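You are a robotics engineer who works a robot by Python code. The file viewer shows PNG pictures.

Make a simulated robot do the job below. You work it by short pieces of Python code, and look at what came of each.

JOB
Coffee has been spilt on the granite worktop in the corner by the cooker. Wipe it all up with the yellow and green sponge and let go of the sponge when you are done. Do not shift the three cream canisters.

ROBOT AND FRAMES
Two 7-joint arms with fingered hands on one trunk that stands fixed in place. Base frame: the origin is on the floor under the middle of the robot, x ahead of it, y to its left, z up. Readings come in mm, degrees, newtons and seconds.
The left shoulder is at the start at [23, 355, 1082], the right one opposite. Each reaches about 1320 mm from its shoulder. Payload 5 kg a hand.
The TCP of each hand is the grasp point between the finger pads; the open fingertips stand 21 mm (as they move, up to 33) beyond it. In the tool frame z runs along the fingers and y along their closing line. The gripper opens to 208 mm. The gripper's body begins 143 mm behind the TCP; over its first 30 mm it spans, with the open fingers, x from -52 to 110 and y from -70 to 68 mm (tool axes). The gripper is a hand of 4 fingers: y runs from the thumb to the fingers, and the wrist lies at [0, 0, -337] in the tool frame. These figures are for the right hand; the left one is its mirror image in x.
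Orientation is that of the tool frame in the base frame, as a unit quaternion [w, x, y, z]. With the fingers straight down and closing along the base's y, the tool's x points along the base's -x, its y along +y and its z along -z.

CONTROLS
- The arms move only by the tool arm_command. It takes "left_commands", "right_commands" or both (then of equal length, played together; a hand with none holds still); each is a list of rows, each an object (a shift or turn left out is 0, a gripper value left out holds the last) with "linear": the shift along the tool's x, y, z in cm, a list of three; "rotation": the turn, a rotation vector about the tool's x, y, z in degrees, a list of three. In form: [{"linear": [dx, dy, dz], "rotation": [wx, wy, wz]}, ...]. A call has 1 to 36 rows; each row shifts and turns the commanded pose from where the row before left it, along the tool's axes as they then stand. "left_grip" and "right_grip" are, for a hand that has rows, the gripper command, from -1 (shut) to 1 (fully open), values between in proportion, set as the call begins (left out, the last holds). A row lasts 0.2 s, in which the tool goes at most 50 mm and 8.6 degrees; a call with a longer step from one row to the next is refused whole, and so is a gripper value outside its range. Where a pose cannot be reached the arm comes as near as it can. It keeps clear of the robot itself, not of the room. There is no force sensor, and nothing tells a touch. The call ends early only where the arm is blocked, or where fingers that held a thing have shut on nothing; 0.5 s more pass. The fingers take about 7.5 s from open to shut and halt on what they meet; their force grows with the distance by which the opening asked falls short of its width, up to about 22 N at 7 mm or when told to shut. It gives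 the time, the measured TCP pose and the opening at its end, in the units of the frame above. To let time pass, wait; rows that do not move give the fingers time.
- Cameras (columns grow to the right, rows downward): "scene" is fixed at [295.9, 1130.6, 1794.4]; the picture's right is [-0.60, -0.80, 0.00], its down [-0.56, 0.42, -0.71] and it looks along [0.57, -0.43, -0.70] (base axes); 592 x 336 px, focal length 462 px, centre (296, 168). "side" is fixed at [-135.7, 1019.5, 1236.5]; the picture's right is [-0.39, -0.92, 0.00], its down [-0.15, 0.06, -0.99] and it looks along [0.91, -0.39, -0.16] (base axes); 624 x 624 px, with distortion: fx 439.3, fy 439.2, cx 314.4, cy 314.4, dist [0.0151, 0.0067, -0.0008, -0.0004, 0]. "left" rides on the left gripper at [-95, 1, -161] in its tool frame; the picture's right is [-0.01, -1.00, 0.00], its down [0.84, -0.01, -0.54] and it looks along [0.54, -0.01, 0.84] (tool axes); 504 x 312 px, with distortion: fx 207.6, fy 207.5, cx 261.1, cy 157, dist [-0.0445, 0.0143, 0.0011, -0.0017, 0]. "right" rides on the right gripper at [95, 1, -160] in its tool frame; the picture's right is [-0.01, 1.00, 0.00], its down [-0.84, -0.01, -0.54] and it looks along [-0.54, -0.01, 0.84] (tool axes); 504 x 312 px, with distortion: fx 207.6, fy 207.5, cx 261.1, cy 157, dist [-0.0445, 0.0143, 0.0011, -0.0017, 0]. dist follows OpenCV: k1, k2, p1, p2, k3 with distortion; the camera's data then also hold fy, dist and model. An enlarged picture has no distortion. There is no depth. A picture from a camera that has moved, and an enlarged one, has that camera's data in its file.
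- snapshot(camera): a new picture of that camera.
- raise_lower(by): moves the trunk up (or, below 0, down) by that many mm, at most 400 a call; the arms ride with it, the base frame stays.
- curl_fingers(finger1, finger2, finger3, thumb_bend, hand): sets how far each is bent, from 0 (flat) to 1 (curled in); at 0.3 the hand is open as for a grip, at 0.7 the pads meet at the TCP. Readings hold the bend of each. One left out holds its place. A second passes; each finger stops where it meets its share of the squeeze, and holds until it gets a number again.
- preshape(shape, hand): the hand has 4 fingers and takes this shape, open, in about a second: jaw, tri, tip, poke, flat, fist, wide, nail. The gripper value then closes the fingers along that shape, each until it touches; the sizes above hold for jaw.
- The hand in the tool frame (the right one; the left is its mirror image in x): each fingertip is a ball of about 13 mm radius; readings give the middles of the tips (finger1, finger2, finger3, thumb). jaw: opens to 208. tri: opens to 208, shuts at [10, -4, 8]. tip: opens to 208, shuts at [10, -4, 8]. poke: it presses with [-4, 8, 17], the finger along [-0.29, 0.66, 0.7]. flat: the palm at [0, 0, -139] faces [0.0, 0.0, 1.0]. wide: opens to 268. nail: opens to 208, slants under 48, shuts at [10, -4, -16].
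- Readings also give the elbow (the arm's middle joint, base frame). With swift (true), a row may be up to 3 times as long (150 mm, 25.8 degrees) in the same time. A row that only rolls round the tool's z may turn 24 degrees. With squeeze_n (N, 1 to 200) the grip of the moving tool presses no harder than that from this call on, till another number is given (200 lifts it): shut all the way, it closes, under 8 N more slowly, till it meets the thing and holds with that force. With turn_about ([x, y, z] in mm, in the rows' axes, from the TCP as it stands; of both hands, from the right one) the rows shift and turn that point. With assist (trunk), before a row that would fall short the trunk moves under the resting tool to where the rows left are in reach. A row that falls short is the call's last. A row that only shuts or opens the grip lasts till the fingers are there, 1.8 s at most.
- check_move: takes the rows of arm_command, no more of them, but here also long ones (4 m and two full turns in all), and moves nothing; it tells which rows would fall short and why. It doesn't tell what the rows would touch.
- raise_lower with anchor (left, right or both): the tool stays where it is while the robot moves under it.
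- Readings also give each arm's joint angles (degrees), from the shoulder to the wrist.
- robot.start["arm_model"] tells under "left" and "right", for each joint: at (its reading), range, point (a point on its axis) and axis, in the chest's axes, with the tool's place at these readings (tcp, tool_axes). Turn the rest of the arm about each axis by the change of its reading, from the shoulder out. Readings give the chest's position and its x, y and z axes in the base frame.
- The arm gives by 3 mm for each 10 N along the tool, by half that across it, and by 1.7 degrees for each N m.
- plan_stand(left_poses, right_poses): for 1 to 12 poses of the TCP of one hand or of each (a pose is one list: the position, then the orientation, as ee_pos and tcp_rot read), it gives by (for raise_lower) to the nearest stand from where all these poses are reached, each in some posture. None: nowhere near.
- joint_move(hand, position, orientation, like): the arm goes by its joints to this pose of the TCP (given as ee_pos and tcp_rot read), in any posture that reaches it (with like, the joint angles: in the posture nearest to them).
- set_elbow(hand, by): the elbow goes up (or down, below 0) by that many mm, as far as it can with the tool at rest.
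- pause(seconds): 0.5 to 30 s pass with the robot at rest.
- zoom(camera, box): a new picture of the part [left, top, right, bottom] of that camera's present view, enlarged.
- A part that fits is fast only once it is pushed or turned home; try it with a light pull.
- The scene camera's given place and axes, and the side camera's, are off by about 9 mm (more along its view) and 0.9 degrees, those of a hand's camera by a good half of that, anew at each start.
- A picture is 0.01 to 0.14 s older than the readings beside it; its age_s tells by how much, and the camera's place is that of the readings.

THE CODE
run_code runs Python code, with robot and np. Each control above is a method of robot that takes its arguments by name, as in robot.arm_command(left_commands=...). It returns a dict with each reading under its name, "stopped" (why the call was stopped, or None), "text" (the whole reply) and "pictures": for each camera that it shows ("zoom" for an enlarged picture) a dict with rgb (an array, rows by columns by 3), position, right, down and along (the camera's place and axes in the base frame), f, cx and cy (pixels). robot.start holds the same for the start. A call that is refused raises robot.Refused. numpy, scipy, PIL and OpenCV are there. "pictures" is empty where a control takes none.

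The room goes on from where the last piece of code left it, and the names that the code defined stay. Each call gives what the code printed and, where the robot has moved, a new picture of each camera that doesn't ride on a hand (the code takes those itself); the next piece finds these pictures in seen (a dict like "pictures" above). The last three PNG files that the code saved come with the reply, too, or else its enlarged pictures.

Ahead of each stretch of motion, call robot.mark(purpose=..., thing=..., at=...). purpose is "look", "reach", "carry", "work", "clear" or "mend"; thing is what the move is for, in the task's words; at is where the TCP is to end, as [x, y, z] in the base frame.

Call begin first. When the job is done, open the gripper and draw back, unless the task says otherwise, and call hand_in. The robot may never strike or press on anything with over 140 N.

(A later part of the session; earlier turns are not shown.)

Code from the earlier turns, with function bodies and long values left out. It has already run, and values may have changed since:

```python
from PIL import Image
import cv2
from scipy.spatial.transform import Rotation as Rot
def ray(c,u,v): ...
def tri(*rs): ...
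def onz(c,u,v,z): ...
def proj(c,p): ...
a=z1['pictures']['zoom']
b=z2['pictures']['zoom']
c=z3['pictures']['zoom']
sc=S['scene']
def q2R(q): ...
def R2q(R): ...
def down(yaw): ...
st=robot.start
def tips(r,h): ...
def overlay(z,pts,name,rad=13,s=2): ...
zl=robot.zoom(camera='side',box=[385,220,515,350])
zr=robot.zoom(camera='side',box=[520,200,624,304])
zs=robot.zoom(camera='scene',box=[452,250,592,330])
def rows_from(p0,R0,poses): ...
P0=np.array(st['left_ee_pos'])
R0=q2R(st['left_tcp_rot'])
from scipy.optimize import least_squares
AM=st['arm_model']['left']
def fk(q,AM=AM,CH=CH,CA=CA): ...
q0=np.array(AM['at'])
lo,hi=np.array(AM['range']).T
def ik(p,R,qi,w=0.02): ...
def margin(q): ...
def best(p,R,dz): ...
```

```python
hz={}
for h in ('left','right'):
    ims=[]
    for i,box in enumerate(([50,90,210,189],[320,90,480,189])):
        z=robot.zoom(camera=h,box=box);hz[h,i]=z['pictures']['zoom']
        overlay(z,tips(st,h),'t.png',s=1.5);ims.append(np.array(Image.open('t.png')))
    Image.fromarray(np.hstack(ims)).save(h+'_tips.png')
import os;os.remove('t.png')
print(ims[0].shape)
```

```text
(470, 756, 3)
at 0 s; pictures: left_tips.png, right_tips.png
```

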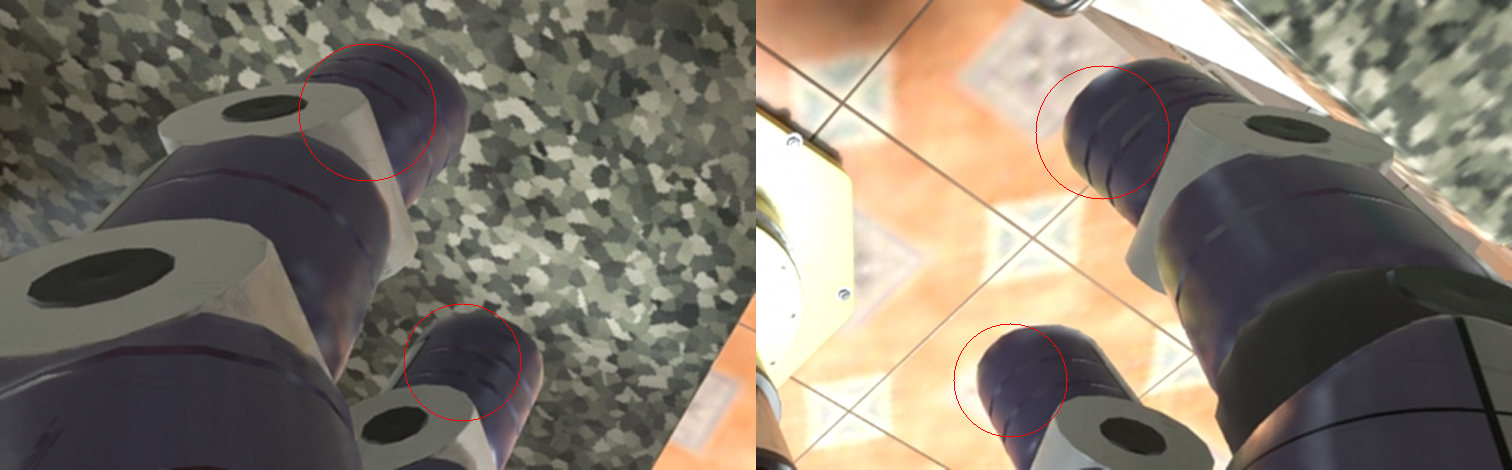

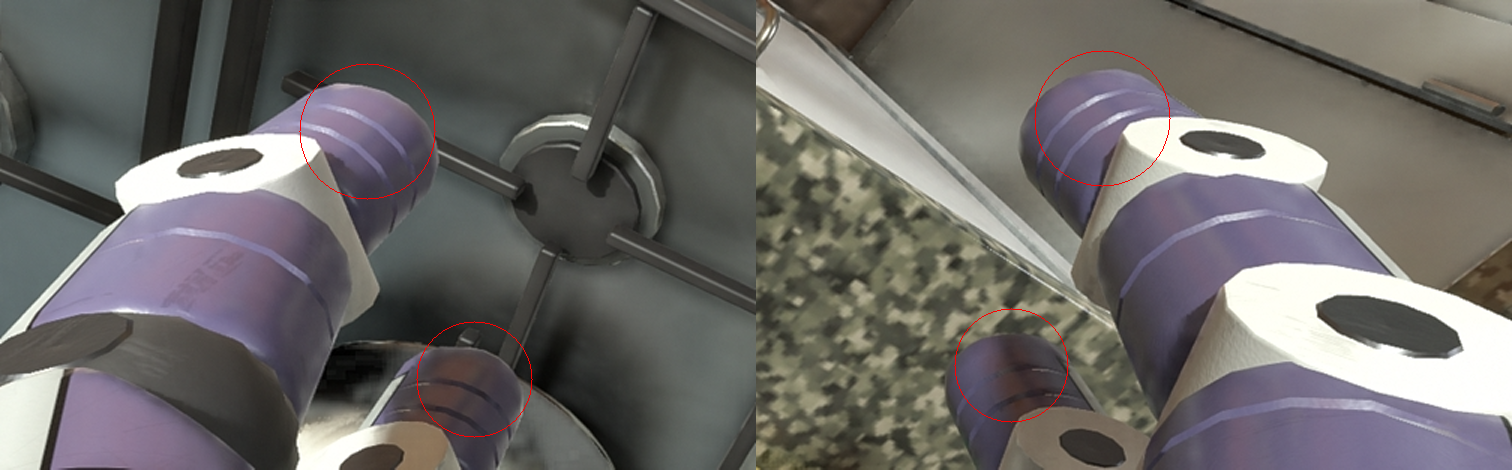

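```python
def corr(c,x):
    B=np.array([c['right'],c['down'],c['along']]).T
    B2=B@Rot.from_rotvec(np.radians(x[3:6])).as_matrix()
    d=dict(c);d['position']=c['position']+B@x[:3];d['right'],d['down'],d['along']=B2.T
    return d
TL=tips(st,'left');TR=tips(st,'right')
Zl=zl['pictures']['zoom'];Zr=zr['pictures']['zoom'];Zs=zs['pictures']['zoom']
known=[]
def addk(name,cam,pts,s,pairs,sig):
    for circ,real in pairs:
        p=min(pts,key=lambda p:np.linalg.norm(proj(cam,p)*s-circ))
        known.append((name,cam,p,np.array(real)/s,sig))
addk('side',Zl,TL,1.5,[((159,737),(134,686)),((415,773),(394,716)),((598,625),(570,569)),((822,642),(794,588))],1.2)
addk('side',Zr,TR,1.5,[((412,823),(367,748)),((683,840),(640,761)),((602,759),(555,686)),((841,770),(793,696))],1.2)
addk('scene',Zs,TL,2,[((377,344),(382,352)),((686,467),(697,482))],1.5)
addk('left',hz['left',0],TL,1.5,[((367,112),(396,111)),((462,362),(483,367))],1.2)
addk('left',hz['left',1],TL,1.5,[((346,132),(377,129)),((254,380),(279,381))],1.2)
addk('right',hz['right',0],TR,1.5,[((367,131),(367,153)),((474,379),(462,403))],1.2)
addk('right',hz['right',1],TR,1.5,[((346,118),(335,139)),((255,365),(248,391))],1.2)
feat={'near':[('scene',a,(439,168)),('side',b,(447,308)),('right',c,(260,121))],
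'left':[('scene',a,(374,117)),('side',b,(397,285)),('right',c,(211,179))],
'far':[('scene',a,(462,66)),('side',b,(498,272)),('right',c,(105,137))],
'right':[('scene',a,(527,111)),('side',b,(558,293)),('right',c,(153,84))],
'canbr':[('scene',a,(123,83)),('side',b,(173,289))]}
names=['scene','side','left','right']
def BA(feat,known,extra=None):
    fn=list(feat)
    x0=np.r_[np.zeros(24),np.concatenate([tri(*[ray(cm,*uv) for n,cm,uv in feat[k]])[0] for k in fn])]
    def f(x):
        X={n:x[6*i:6*i+6] for i,n in enumerate(names)};P={k:x[24+3*i:27+3*i] for i,k in enumerate(fn)};r=[]
        for n in names:
            s=1 if n in('scene','side') else .55
            r+=list(X[n]/(s*np.array([5,5,8,.55,.55,.55])))
        def res(n,cm,p,uv,sig):
            cc=corr(cm,X[n]);return list((proj(cc,p)-uv)*((p-cc['position'])@cc['along'])/cc['f']/sig)
        for n,cm,p,uv,sig in known: r+=res(n,cm,p,uv,sig)
        for k in fn:
            for n,cm,uv in feat[k]: r+=res(n,cm,P[k],uv,1.5)
        if extra: r+=extra(P)
        return np.array(r)
    s=least_squares(f,x0);x=s.x
    sdv=np.sqrt(np.diag(np.linalg.inv(s.jac.T@s.jac)))
    print('cost',s.cost,len(s.fun)-len(x))
    X={n:x[6*i:6*i+6] for i,n in enumerate(names)};P={k:x[24+3*i:27+3*i] for i,k in enumerate(fn)}
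    for n in names: print(n,X[n])
    for i,k in enumerate(fn): print(k,P[k],sdv[24+3*i:27+3*i])
    return X,P
X,P=BA(feat,known)
A=corr(a,X['scene']);B=corr(b,X['side'])
print(tri(ray(A,434,194),ray(B,449,349)),tri(ray(A,128,234),ray(B,127,347)))
```

```text
cost 14.856072351784047 49
scene [ 4.5 -4.   6.  -0.5 -0.4 -0.4]
side [-1.4  2.7  4.3 -0.6  0.6  0.5]
left [-4.1  0.   0.6  0.  -0.2  0. ]
right [ 1.4 -3.9 -0.2  0.2  0.  -0. ]
near [740.4 306.9 929.4] [1.9 1.8 1.8]
left [802.  305.6 932.4] [2.1 1.9 2. ]
far [801.2 210.9 930.5] [2.1 1.8 2. ]
right [739.  212.3 931.5] [1.8 1.7 1.8]
canbr [957.7 403.8 902.2] [4.3 3.9 3.4]
(array([740.2, 303.8, 900.8]), [np.float64(1.6), np.float64(1.6)]) (array([841.4, 505. , 899.9]), [np.float64(0.5), np.float64(0.5)])
at 0 s; pictures: none, as the robot has not moved
```

```python
from scipy.spatial.transform import Slerp
def ori(yaw,tilt=4): return Rot.from_euler('z',yaw-90,degrees=True)*Rot.from_euler('x',-tilt,degrees=True)*down(90)
CP,CR=P0.copy(),R0
def ease(n):
    t=np.arange(1,n+1)/n;return 0.5-0.5*np.cos(np.pi*t)
def bez(ctrl,R1,n):
    ctrl=[CP]+[np.array(c_,float) for c_ in ctrl];sl=Slerp([0,1],Rot.concatenate([CR,R1]));out=[]
    for s in ease(n):
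        pts=ctrl
        while len(pts)>1: pts=[(1-s)*u+s*v for u,v in zip(pts[:-1],pts[1:])]
        out.append((pts[0],sl(min(s,1))))
    return out
def chk(poses):
    t=robot.check_move(left_commands=rows_from(CP,CR,poses))['text'];print(t);return t
def show(r):
    print('stopped',r['stopped'],'t',r['time_s'])
    print('pos',r['left_ee_pos'],'cmd',CP,'rot err',(q2R(r['left_tcp_rot'])*CR.inv()).as_rotvec(degrees=True).round(2).tolist())
    for k in ('left_opening','left_fingertips','left_joint angles','chest position'): print(k,r.get(k))
def go(poses,**kw):
    global CP,CR,last
    r=robot.arm_command(left_commands=rows_from(CP,CR,poses),**kw)
    CP,CR=np.array(poses[-1][0],float),poses[-1][1];last=r;show(r);return r
path=bez([[730,350,1100],[769,280,1000]],ori(89.3),18)
t=chk(path+[([770.6,260.5,938],ori(89.3))])
```

```text
every row is in reach
left fingertips at the last pose, as now bent (base frame): [[653.0, 290.0, 929.0], [652.0, 232.0, 933.0], [886.0, 229.0, 933.0], [887.0, 287.0, 929.0]]
at 0 s; pictures: scene, side
```

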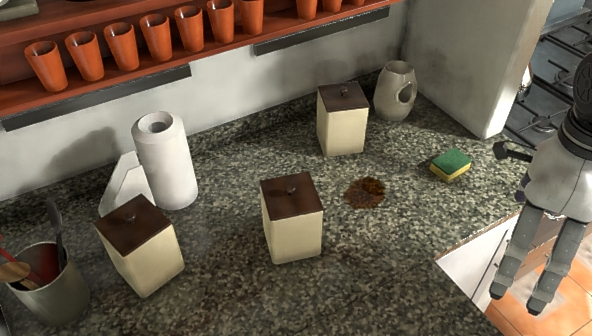

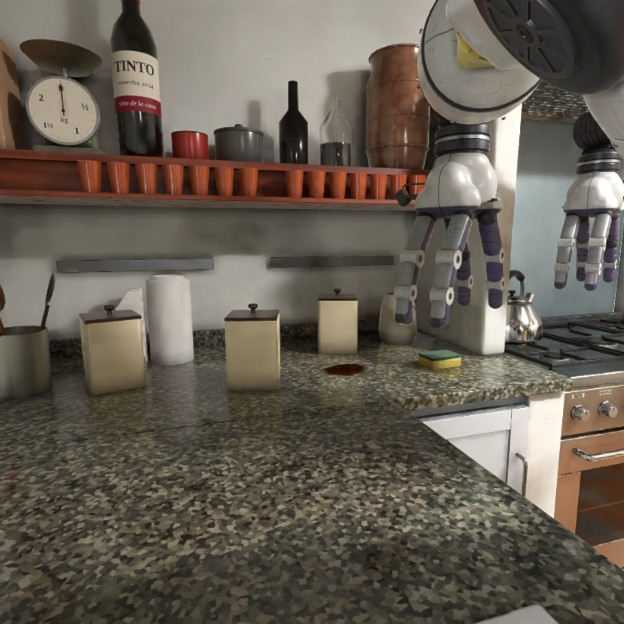

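```python
robot.mark(purpose='reach',thing='yellow and green sponge',at=[769,280,1000])
r=go(path,left_grip=-0.1)
h1=robot.snapshot(camera='left')['pictures']['left']
h1z=robot.zoom(camera='left',box=[160,60,360,184])['pictures']['zoom']
pts=[P[k] for k in ('near','left','far','right')]
overlay(corr(h1z,X['left']),pts,'a.png',rad=1)
overlay(corr(h1,X['left']),tips(r,'left'),'b.png')
s1=robot.zoom(camera='side',box=[385,280,495,390])['pictures']['zoom']
overlay(corr(s1,X['side']),tips(r,'left'),'c.png',s=1.5)
```

```text
stopped None t 3.9
pos [768.7, 280.4, 1000.2] cmd [ 769.  280. 1000.] rot err [0.19, 0.05, -0.19]
left_opening 92.8
left_fingertips [[-28.6, 58.8, 8.2], [29.2, 58.5, 7.7], [28.8, -59.4, 8.2], [-28.8, -60.2, 7.6]]
left_joint angles [-57.5, 146.8, 69.2, 81.8, -61.1, 89.2, 43.3]
chest position [1.8, -0.8, 1082.6]
at 4 s; pictures: scene, side, a.png, b.png, c.png
```

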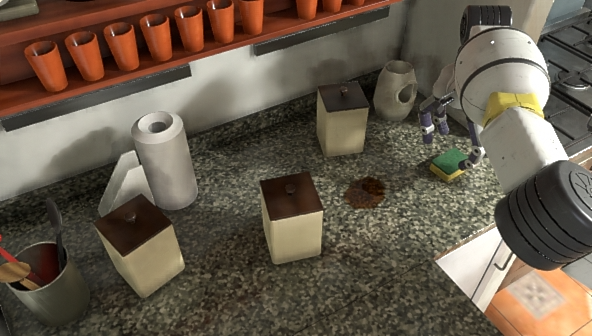

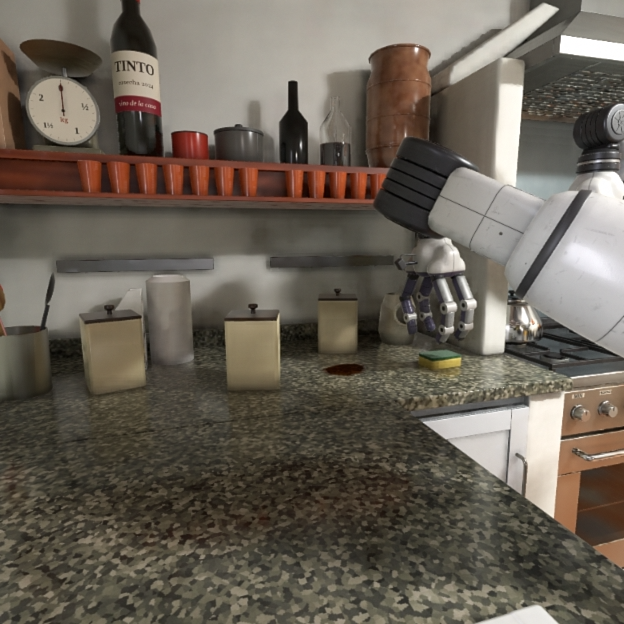

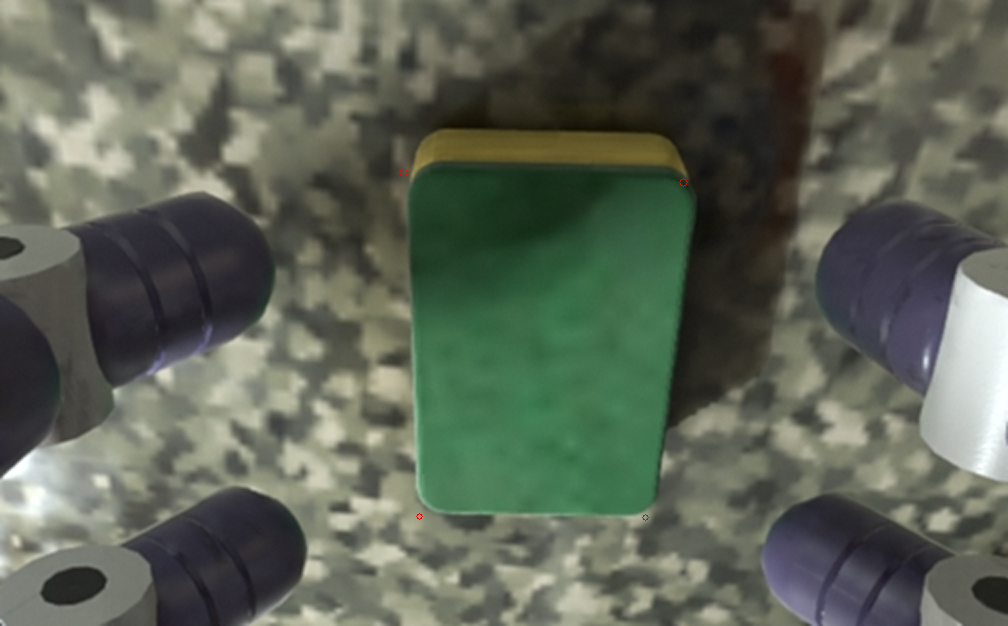

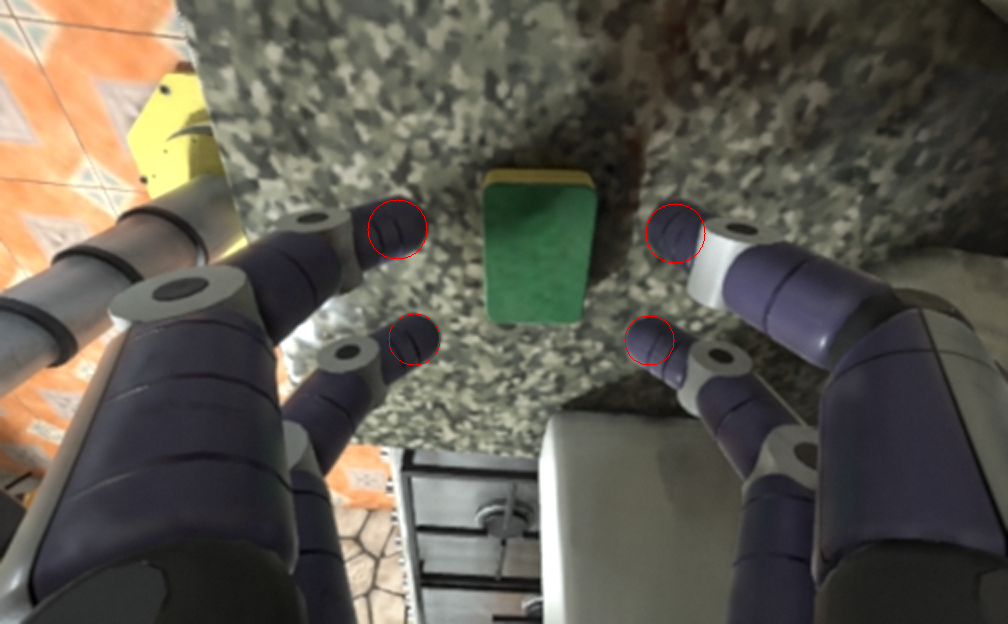

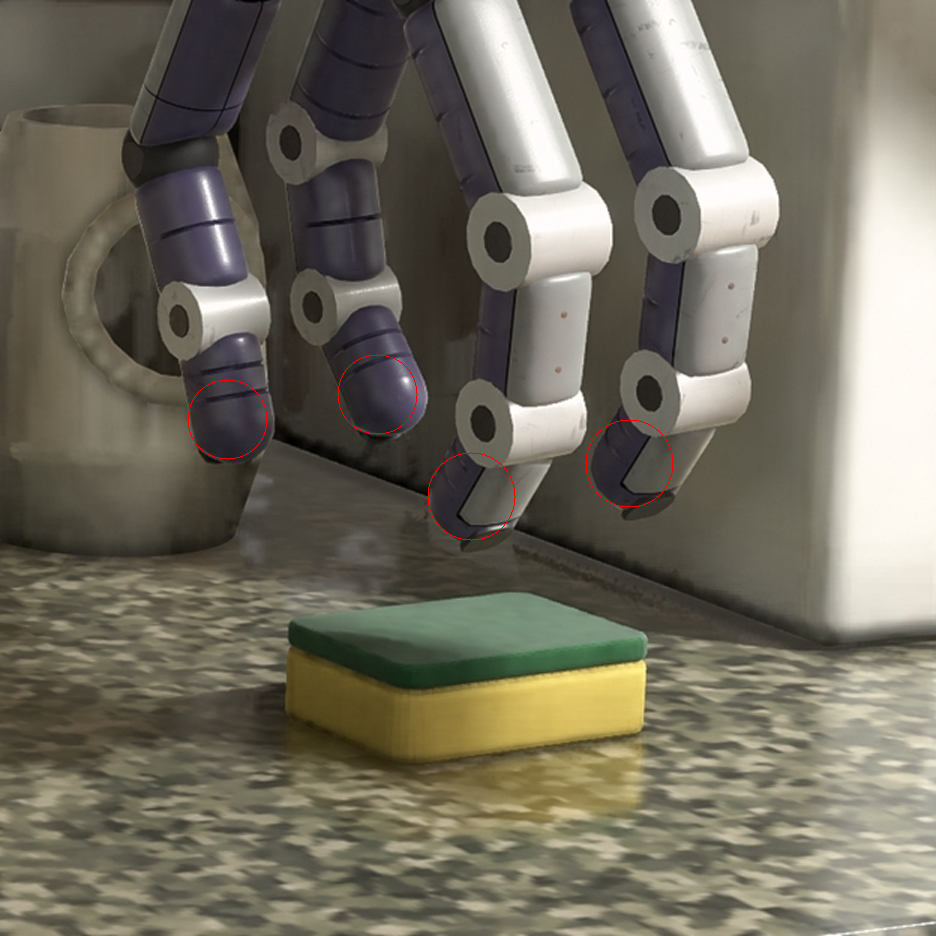

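```python
T1=tips(r,'left')
addk('side',s1,[p for p in T1],1.5,[],1.2)
for cam,n,s,pairs in ((s1,'side',1.5,[((227,419),(231,420)),((377,394),(383,394)),((471,496),(473,500)),((629,463),(631,465))]),(h1,'left',2,[((397,229),(396,229)),((414,339),(414,339)),((675,233),(676,233)),((649,340),(651,341))])):
    for circ,real in pairs:
        p=min(T1,key=lambda p:np.linalg.norm(proj(corr(cam,X[n]),p)*s-circ));known.append((n,cam,p,np.array(real)/s,1.2))
for k,uv in (('near',(405,161)),('left',(700,170)),('far',(658,516)),('right',(417,513))): feat[k].append(('left',h1z,np.array(uv)/2))
for k,uv in (('near',(408,667)),('left',(280,618)),('far',(520,590)),('right',(658,632))): feat[k].append(('side',s1,np.array(uv)/1.5))
X,P=BA(feat,known,extra=lambda P:[(P[k][2]-P['near'][2])/0.3 for k in ('left','far','right')])
A=corr(a,X['scene']);B=corr(b,X['side']);SC=corr(sc,X['scene']);S1=corr(s1,X['side']);H1=corr(h1z,X['left'])
ZT=P['near'][2]
cs=np.array([onz(H1,u/2,v/2,ZT) for u,v in ((405,161),(700,170),(658,516),(417,513))]);print(cs,cs.mean(0))
print('bottom near',tri(ray(A,434,195),ray(S1,408/1.5,766/1.5),ray(H1,420/2,128/2)))
Z=900
spill=np.array([onz(A,*p,Z) for p in [(50,246),(88,192),(140,171),(185,188),(207,222),(202,258),(165,291),(85,293)]]);print(spill,spill.mean(0))
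zt=tri(ray(SC,738/2,212/2),ray(B,176,85))[0][2];print('canister top',zt)
canF=np.array([onz(SC,p[0]/2,p[1]/2,zt) for p in [(654,223),(738,212),(715,163),(636,171)]])
canM=np.array([onz(SC,p[0]/2,p[1]/2,zt) for p in [(540,441),(646,420),(616,343),(520,361)]]);print(canF,canM)
for tl in (2,3):
    chk(bez([[772,262,960],[772,261,930]],ori(89.3,tl),6)+[([800,400,950],ori(90,tl)),([875,420,930],ori(90,tl)),([875,560,930],ori(90,tl))])
```

```text
cost 22.101505596556436 84
scene [ 4.4 -4.2  4.1 -0.6 -0.5 -0.5]
side [-1.   3.1  0.3 -0.6  0.5  0.6]
left [-4.2  0.   1.2 -0.  -0.2  0. ]
right [ 1.3 -4.1 -0.3  0.1  0.1  0. ]
near [740.6 308.1 931. ] [1.  1.  0.8]
left [804.1 306.5 931.1] [1.1 1.  0.9]
far [802.9 211.6 930.9] [1.1 1.1 0.8]
right [739.4 212.7 931.1] [1.  1.1 0.8]
canbr [958.1 406.  903. ] [3.9 3.  2.5]
[[741.  309.4 931. ]
 [805.3 307.3 931. ]
 [804.2 211.5 931. ]
 [738.2 212.6 931. ]] [772.2 260.2 931. ]
bottom near (array([740.7, 305.4, 900.6]), [np.float64(1.9), np.float64(0.4), np.float64(2.1)])
[[865.6 557.4 900. ]
 [889.1 501.7 900. ]
 [882.7 457.2 900. ]
 [850.9 442.5 900. ]
 [817.5 452.9 900. ]
 [795.  479.3 900. ]
 [788.2 520.5 900. ]
 [818.9 565.8 900. ]] [838.5 497.2 900. ]
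canister top 1066.0
[[1004.5  510.6 1066. ]
 [ 958.6  408.7 1066. ]
 [1058.9  359.5 1066. ]
 [1107.8  458.9 1066. ]] [[ 797.1  823.9 1066. ]
 [ 755.9  721.  1066. ]
 [ 862.1  679.  1066. ]
 [ 901.7  780.  1066. ]]
every row is in reach
left fingertips at the last pose, as now bent (base frame): [[815.0, 588.0, 922.0], [815.0, 530.0, 924.0], [933.0, 530.0, 924.0], [934.0, 588.0, 922.0]]
every row is in reach
left fingertips at the last pose, as now bent (base frame): [[815.0, 588.0, 921.0], [815.0, 530.0, 924.0], [933.0, 530.0, 924.0], [934.0, 588.0, 921.0]]
at 4 s; pictures: scene, side
```

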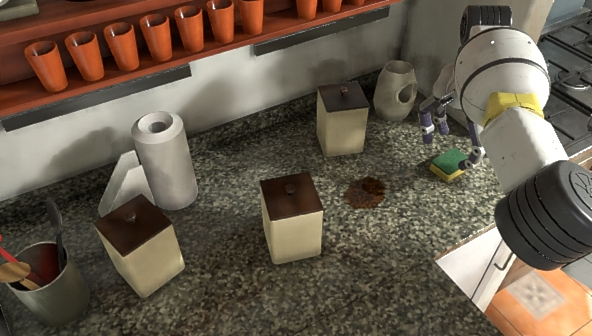

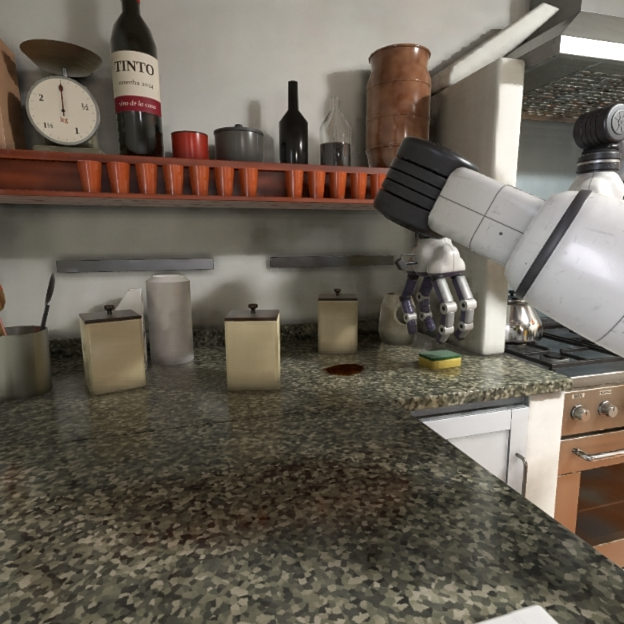

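```python
TILT=2.5
robot.mark(purpose='reach',thing='yellow and green sponge',at=[772,260.5,930])
r=go(bez([[772,262,965],[772,260.5,930]],ori(89.2,TILT),7))
if r['stopped'] is None and np.linalg.norm(np.array(r['left_ee_pos'])-CP)<3:
    r=go([(CP,CR)],left_grip=-1)
s2=robot.zoom(camera='side',box=[385,280,495,390])['pictures']['zoom']
h2=robot.zoom(camera='left',box=[160,60,360,184])['pictures']['zoom']
```

```text
stopped None t 5.6
pos [771.6, 259.5, 929.4] cmd [772.  260.5 930. ] rot err [0.07, -0.18, -0.09]
left_opening 92.8
left_fingertips [[-28.6, 58.8, 8.2], [29.2, 58.5, 7.7], [28.8, -59.4, 8.2], [-28.8, -60.2, 7.6]]
left_joint angles [-65.5, 146.8, 74.5, 84.7, -68.6, 88.2, 47.8]
chest position [1.6, -0.8, 1082.7]
stopped None t 8.5
pos [770.4, 260.3, 931.6] cmd [772.  260.5 930. ] rot err [0.07, -0.18, -0.17]
left_opening 36.2
left_fingertips [[-28.9, 22.0, 3.5], [28.7, 21.9, 3.9], [29.6, -22.2, 5.1], [-29.3, -24.8, 4.3]]
left_joint angles [-65.4, 146.7, 74.6, 84.7, -68.5, 88.2, 47.7]
chest position [1.5, -0.8, 1082.7]
at 9 s; pictures: scene, side, 032_zoom.png, 033_zoom.png
```

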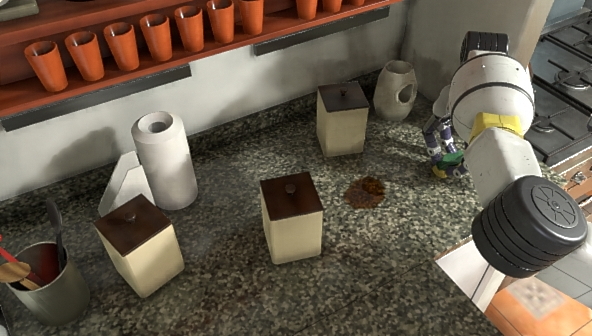

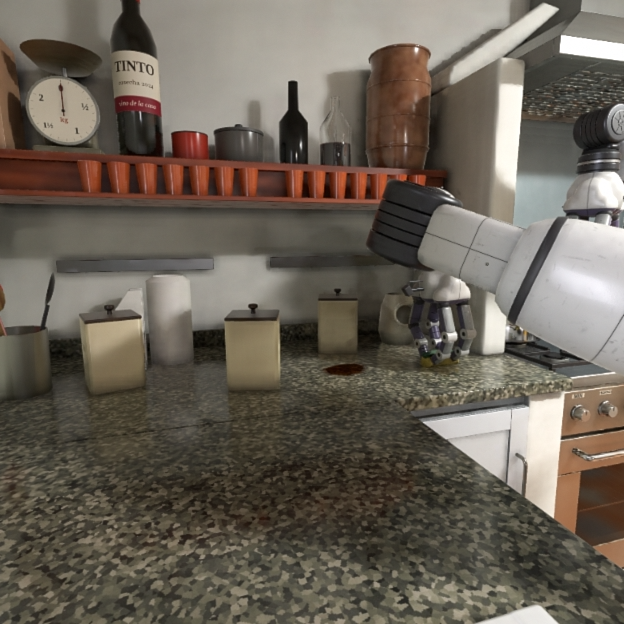

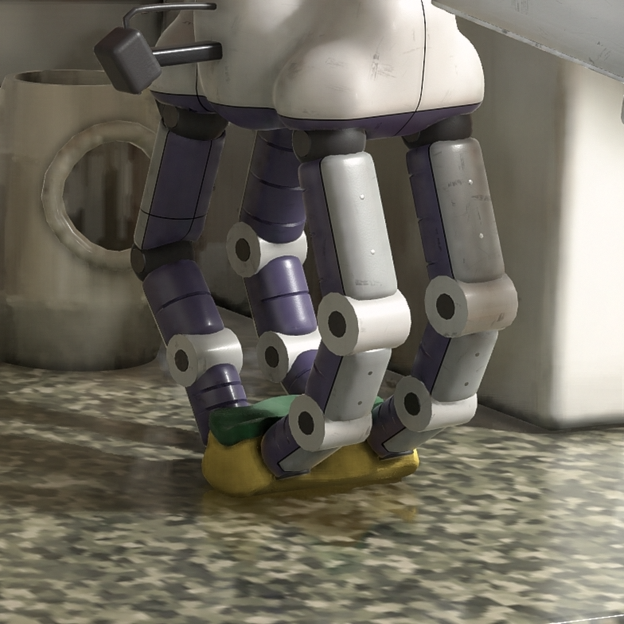

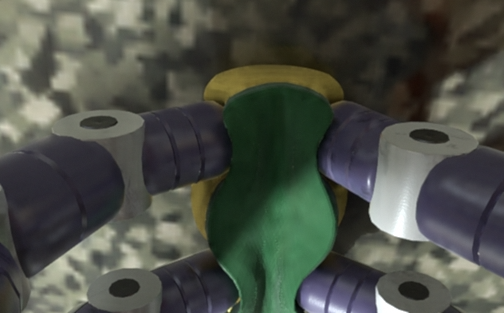

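```python
r=go([(CP,CR)],left_grip=42/104-1)
s2=robot.zoom(camera='side',box=[385,280,495,390])['pictures']['zoom']
h2=robot.zoom(camera='left',box=[160,80,380,216])['pictures']['zoom']
```

```text
stopped None t 9.6
pos [770.6, 260.5, 931.1] cmd [772.  260.5 930. ] rot err [0.07, -0.18, -0.17]
left_opening 45.7
left_fingertips [[-28.5, 39.4, 9.1], [29.5, 37.7, 8.6], [29.0, -38.3, 9.9], [-29.0, -36.1, 8.4]]
left_joint angles [-65.4, 146.7, 74.6, 84.7, -68.5, 88.2, 47.7]
chest position [1.6, -0.8, 1082.7]
at 10 s; pictures: scene, side, 036_zoom.png, 037_zoom.png
```

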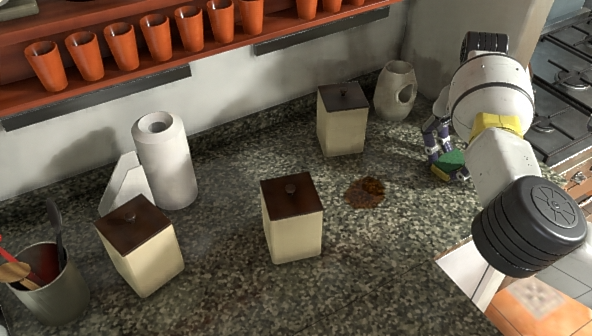

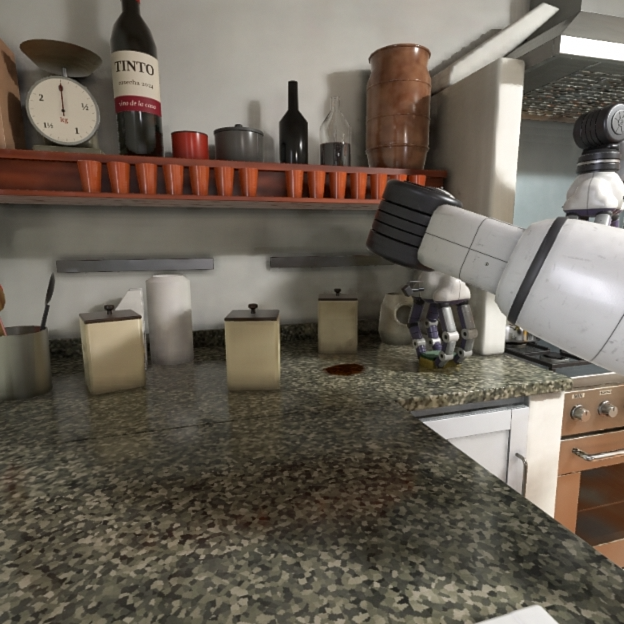

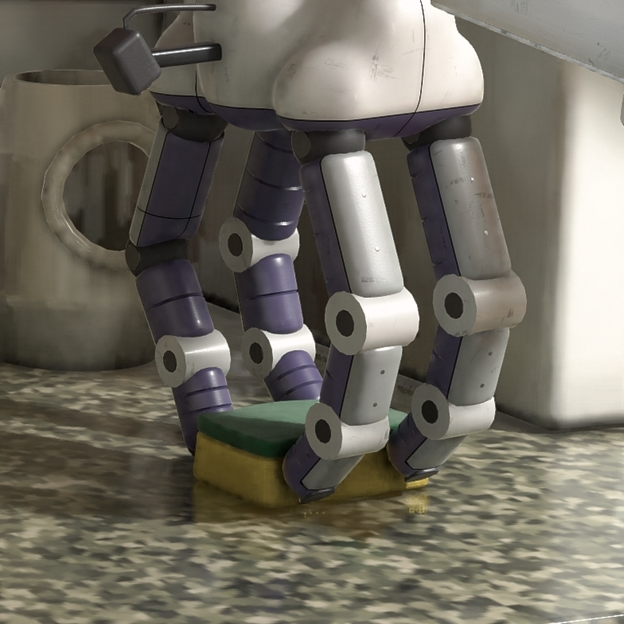

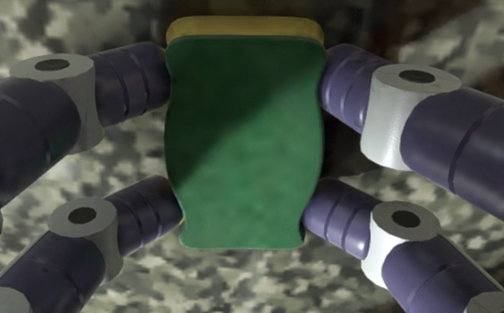

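```python
U=np.array([0.912,-0.411,0]);V=np.array([0.411,0.912,0]);C0=np.array([838,500,0.])
def W(u,v,z): return C0+u*U+v*V+[0,0,z]
RW=ori(155.7,TILT)
p1=W(27,-85,928.5)
path=bez([CP+[0,5,55],p1+[0,-5,55],p1],RW,16)
# keep the turn inside the airborne part of the arc
sl=Slerp([0,1],Rot.concatenate([CR,RW]))
ss=np.clip((np.arange(1,17)-2)/12,0,1);ss=0.5*ss+0.5*(0.5-0.5*np.cos(np.pi*ss))
path=[(p,sl(s)) for (p,_),s in zip(path,ss)]
t=chk(path+[(W(27,52,928),RW),(W(-25,52,928),RW),(W(-25,-70,928),RW)])
if 'every row' in t:
    robot.mark(purpose='carry',thing='yellow and green sponge',at=p1.tolist())
    r=go(path)
    s3=robot.zoom(camera='side',box=[310,285,420,395])['pictures']['zoom']
    h3=robot.zoom(camera='left',box=[120,50,440,248])['pictures']['zoom']
```

```text
every row is in reach
left fingertips at the last pose, as now bent (base frame): [[747.0, 431.0, 921.0], [800.0, 408.0, 923.0], [825.0, 461.0, 923.0], [772.0, 485.0, 921.0]]
stopped None t 13.6
pos [827.1, 410.1, 931.3] cmd [827.7 411.4 928.5] rot err [0.03, -0.2, -0.3]
left_opening 42.4
left_fingertips [[-29.1, 36.9, 9.7], [29.5, 36.6, 8.9], [29.0, -35.8, 8.9], [-28.6, -34.9, 9.1]]
left_joint angles [-60.0, 142.1, 62.5, 76.9, -66.4, 85.0, 98.2]
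chest position [2.3, 0.7, 1081.3]
at 14 s; pictures: scene, side, 041_zoom.png, 042_zoom.png
```

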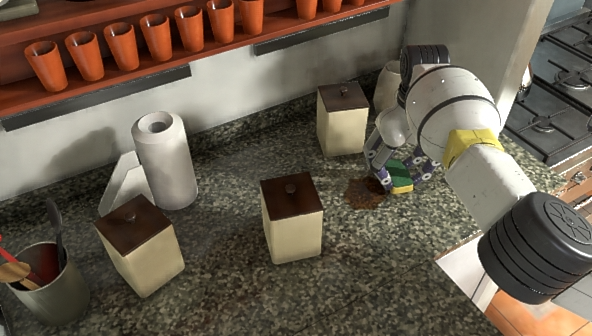

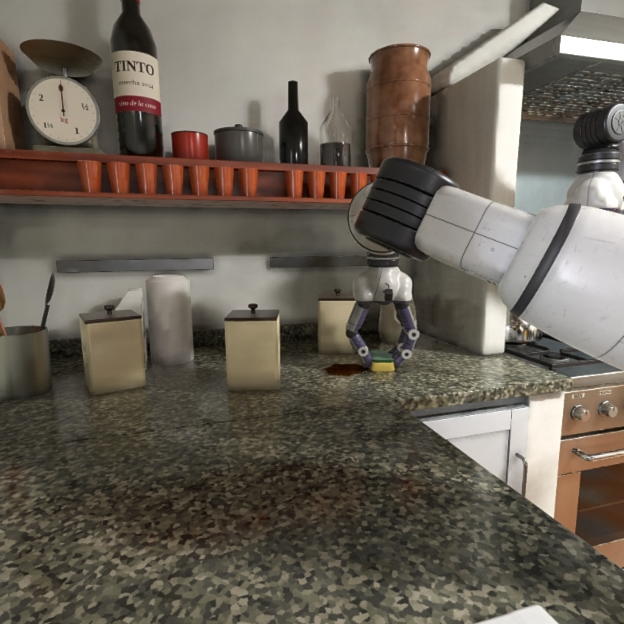

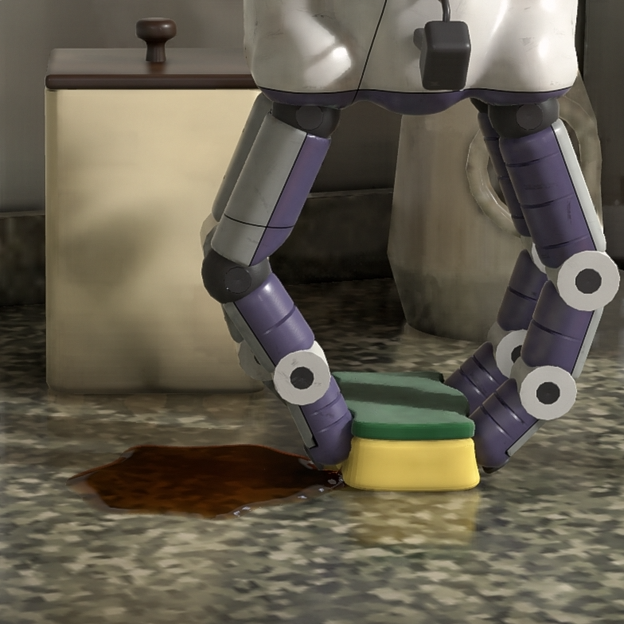

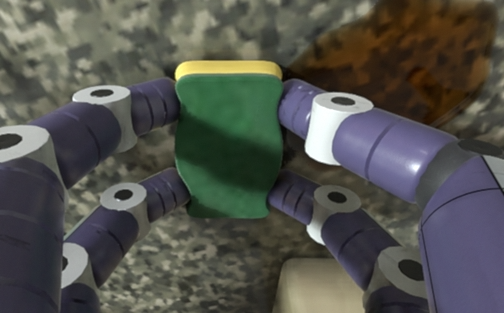

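```python
def poly(pts,step,R=None,smooth=2):
    pts=[CP]+[np.array(p,float) for p in pts]
    pts=np.array(pts);d=np.r_[0,np.cumsum(np.linalg.norm(np.diff(pts,axis=0),axis=1))]
    n=int(np.ceil(d[-1]/step))+1
    w=np.ones(n);w[0]=w[-1]=0.5;s=np.cumsum(w)/w.sum()*d[-1]
    out=np.array([[np.interp(x,d,pts[:,k]) for k in range(3)] for x in np.r_[0,s]])
    for _ in range(smooth): out[1:-1]=0.25*out[:-2]+0.5*out[1:-1]+0.25*out[2:]
    return [(p,R or CR) for p in out[1:]]
def look():
    global s3,h3,c3
    s3=robot.zoom(camera='side',box=[295,290,405,400])['pictures']['zoom']
    c3=robot.zoom(camera='scene',box=[290,145,450,236])['pictures']['zoom']
    h3=robot.zoom(camera='left',box=[90,20,450,243])['pictures']['zoom']
def poly(pts,step,smooth=2):
    pts=np.array([CP]+[np.array(p,float) for p in pts]);d=np.r_[0,np.cumsum(np.linalg.norm(np.diff(pts,axis=0),axis=1))]
    n=int(np.ceil(d[-1]/step))+1
    w=np.ones(n);w[0]=w[-1]=0.5;s=np.cumsum(w)/w.sum()*d[-1]
    out=np.array([[np.interp(x,d,pts[:,k]) for k in range(3)] for x in np.r_[0,s]])
    for _ in range(smooth): out[1:-1]=0.25*out[:-2]+0.5*out[1:-1]+0.25*out[2:]
    return [(p,CR) for p in out[1:]]
ZW=928.5
robot.mark(purpose='work',thing='spilt coffee',at=W(27,55,ZW).tolist())
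r=go(poly([W(27,55,ZW)],9))
look()
```

```text
stopped None t 17.2
pos [885.6, 538.6, 930.1] cmd [885.2 539.1 928.5] rot err [-0.12, 0.18, -0.3]
left_opening 42.4
left_fingertips [[-29.1, 36.9, 9.7], [29.5, 36.6, 8.9], [29.0, -35.8, 8.9], [-28.6, -34.9, 9.1]]
left_joint angles [-63.9, 141.9, 61.8, 59.1, -66.5, 88.1, 81.5]
chest position [3.4, 0.5, 1082.5]
at 17 s; pictures: scene, side, 045_zoom.png, 046_zoom.png, 047_zoom.png
```

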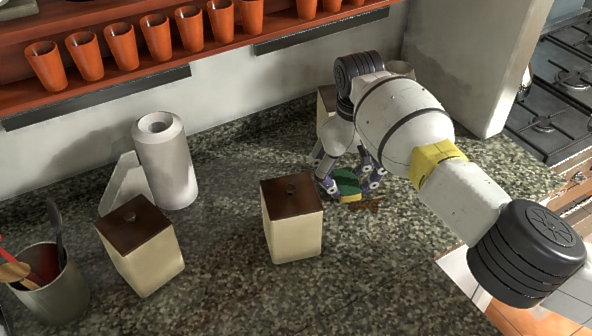

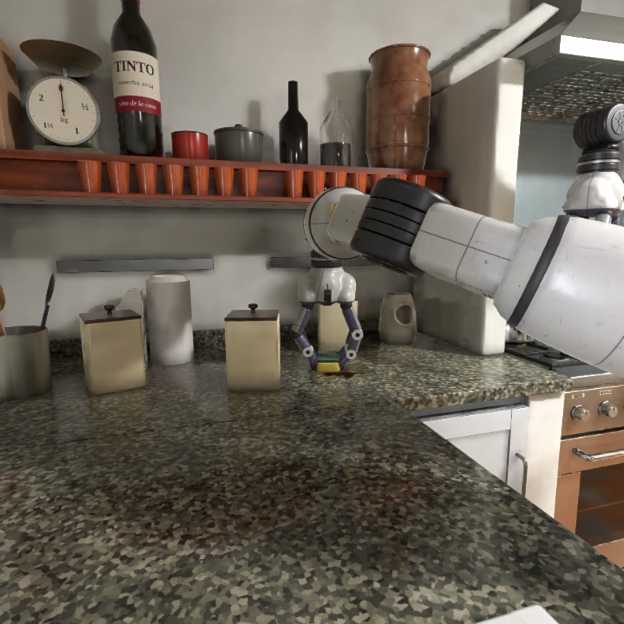

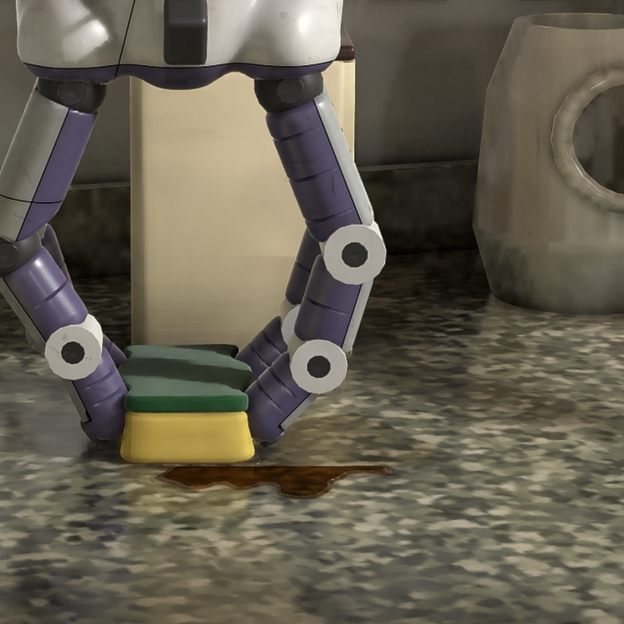

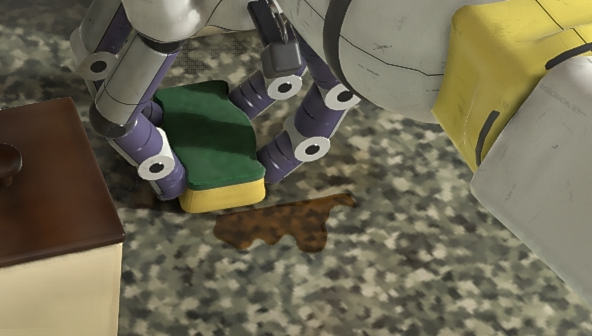

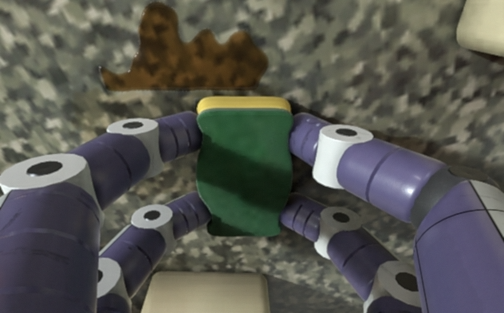

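```python
H=corr(h3,X['left'])
def uv(p): return np.array([(p-C0)@U,(p-C0)@V])
rem=np.array([uv(onz(H,*p,900)) for p in [(98,68),(104,90),(153,2),(242,30),(269,65),(255,89)]]);print(rem)
uc=float(np.clip(rem[:,0].min()+30,-50,-20));print(uc)
robot.mark(purpose='work',thing='spilt coffee',at=W(uc,-80,ZW).tolist())
r=go(poly([W(5,62,ZW),W(uc,62,ZW),W(uc,-80,ZW)],9))
look()
```

```text
[[-36.7 -37.8]
 [-23.5 -37.7]
 [-70.9   2.2]
 [-57.8  51.4]
 [-39.2  68.2]
 [-24.8  60.2]]
-40.87650000000005
stopped None t 22.7
pos [767.0, 444.7, 931.0] cmd [767.8 443.8 928.5] rot err [0.28, -0.14, -0.4]
left_opening 41.9
left_fingertips [[-29.5, 36.4, 8.9], [29.1, 34.9, 8.8], [29.0, -35.8, 8.9], [-28.9, -34.7, 9.0]]
left_joint angles [-53.7, 135.5, 57.2, 87.7, -65.9, 82.9, 100.4]
chest position [2.6, -1.2, 1082.4]
at 23 s; pictures: scene, side, 050_zoom.png, 051_zoom.png, 052_zoom.png
```

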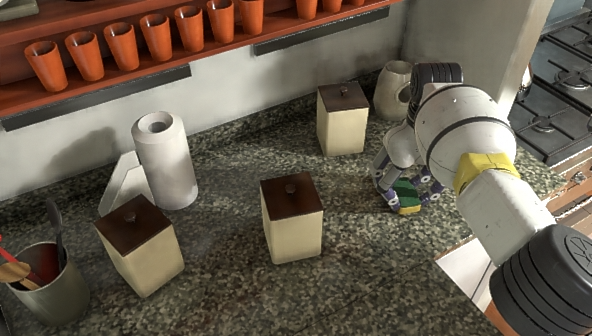

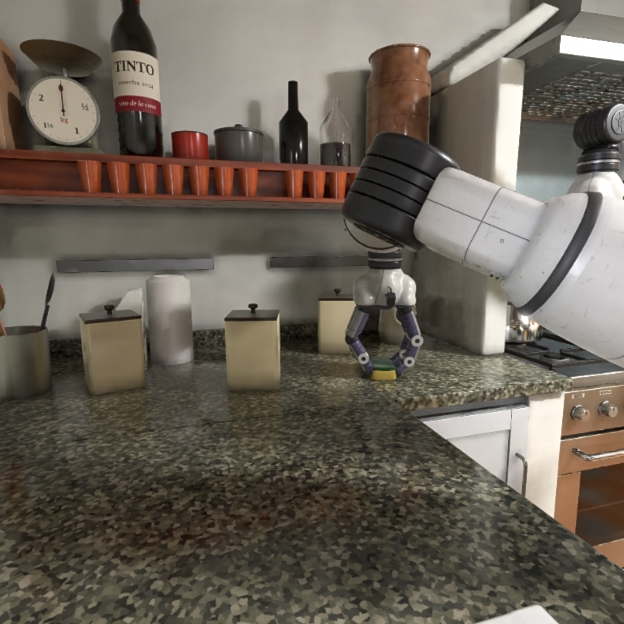

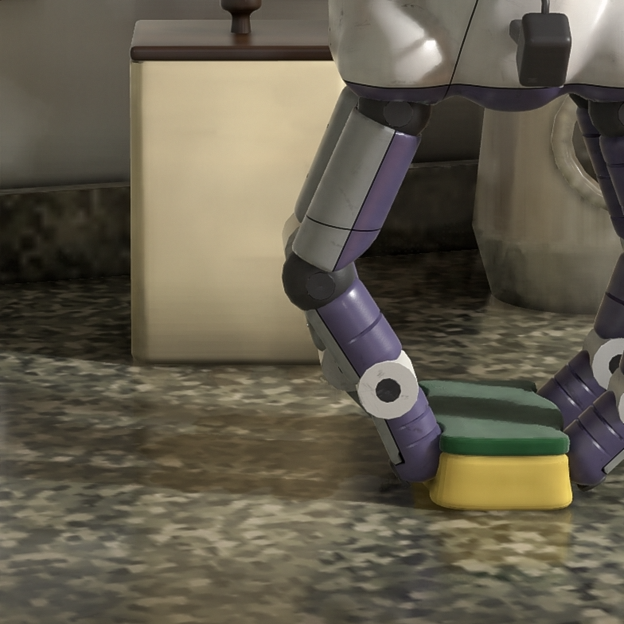

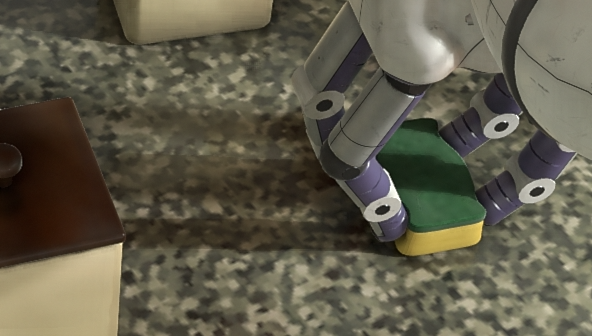

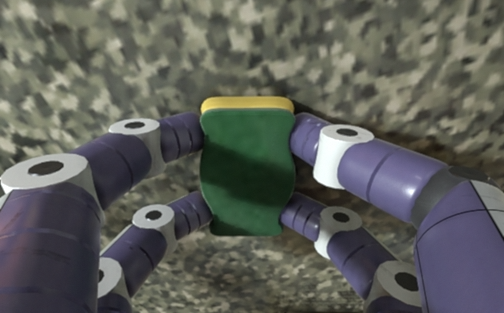

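```python
def topmap(cam,rng=150,res=0.5):
    g=np.arange(-rng,rng,res);vv,uu=np.meshgrid(-g,-g)  # up = +u, left = +v
    Pw=C0+uu[...,None]*U+vv[...,None]*V+[0,0,900]
    q=Pw-cam['position'];d=q@cam['along']
    mx=(cam['cx']+cam['f']*(q@cam['right'])/d).astype(np.float32);my=(cam['cy']+cam['f']*(q@cam['down'])/d).astype(np.float32)
    return cv2.remap(np.ascontiguousarray(cam['rgb']),mx,my,cv2.INTER_CUBIC)
def chroma(im,s=5):
    f=cv2.GaussianBlur(im.astype(np.float32),(0,0),s)+1
    return (f[...,0]-f[...,1])/(f[...,0]+f[...,1])
def panel(cams,name):
    top=[];bot=[]
    for cam in cams:
        m=topmap(cam);ch=chroma(m)
        col=cv2.applyColorMap(np.clip((ch+0.02)/0.14*255,0,255).astype(np.uint8),cv2.COLORMAP_JET)[...,::-1].copy()
        for k in range(100,600,100):
            col[k,::4]=0;col[::4,k]=0
        top.append(np.clip(m*1.5,0,255).astype(np.uint8));bot.append(col)
    Image.fromarray(np.vstack([np.hstack(top),np.hstack(bot)])).save(name)
panel([A,corr(c3,X['scene']),corr(s3,X['side'])],'map.png')
s4=robot.zoom(camera='side',box=[300,335,400,405])['pictures']['zoom']
Image.fromarray(s4['rgb']).save('s4.png')
```

```text
at 23 s; pictures: map.png, s4.png
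```

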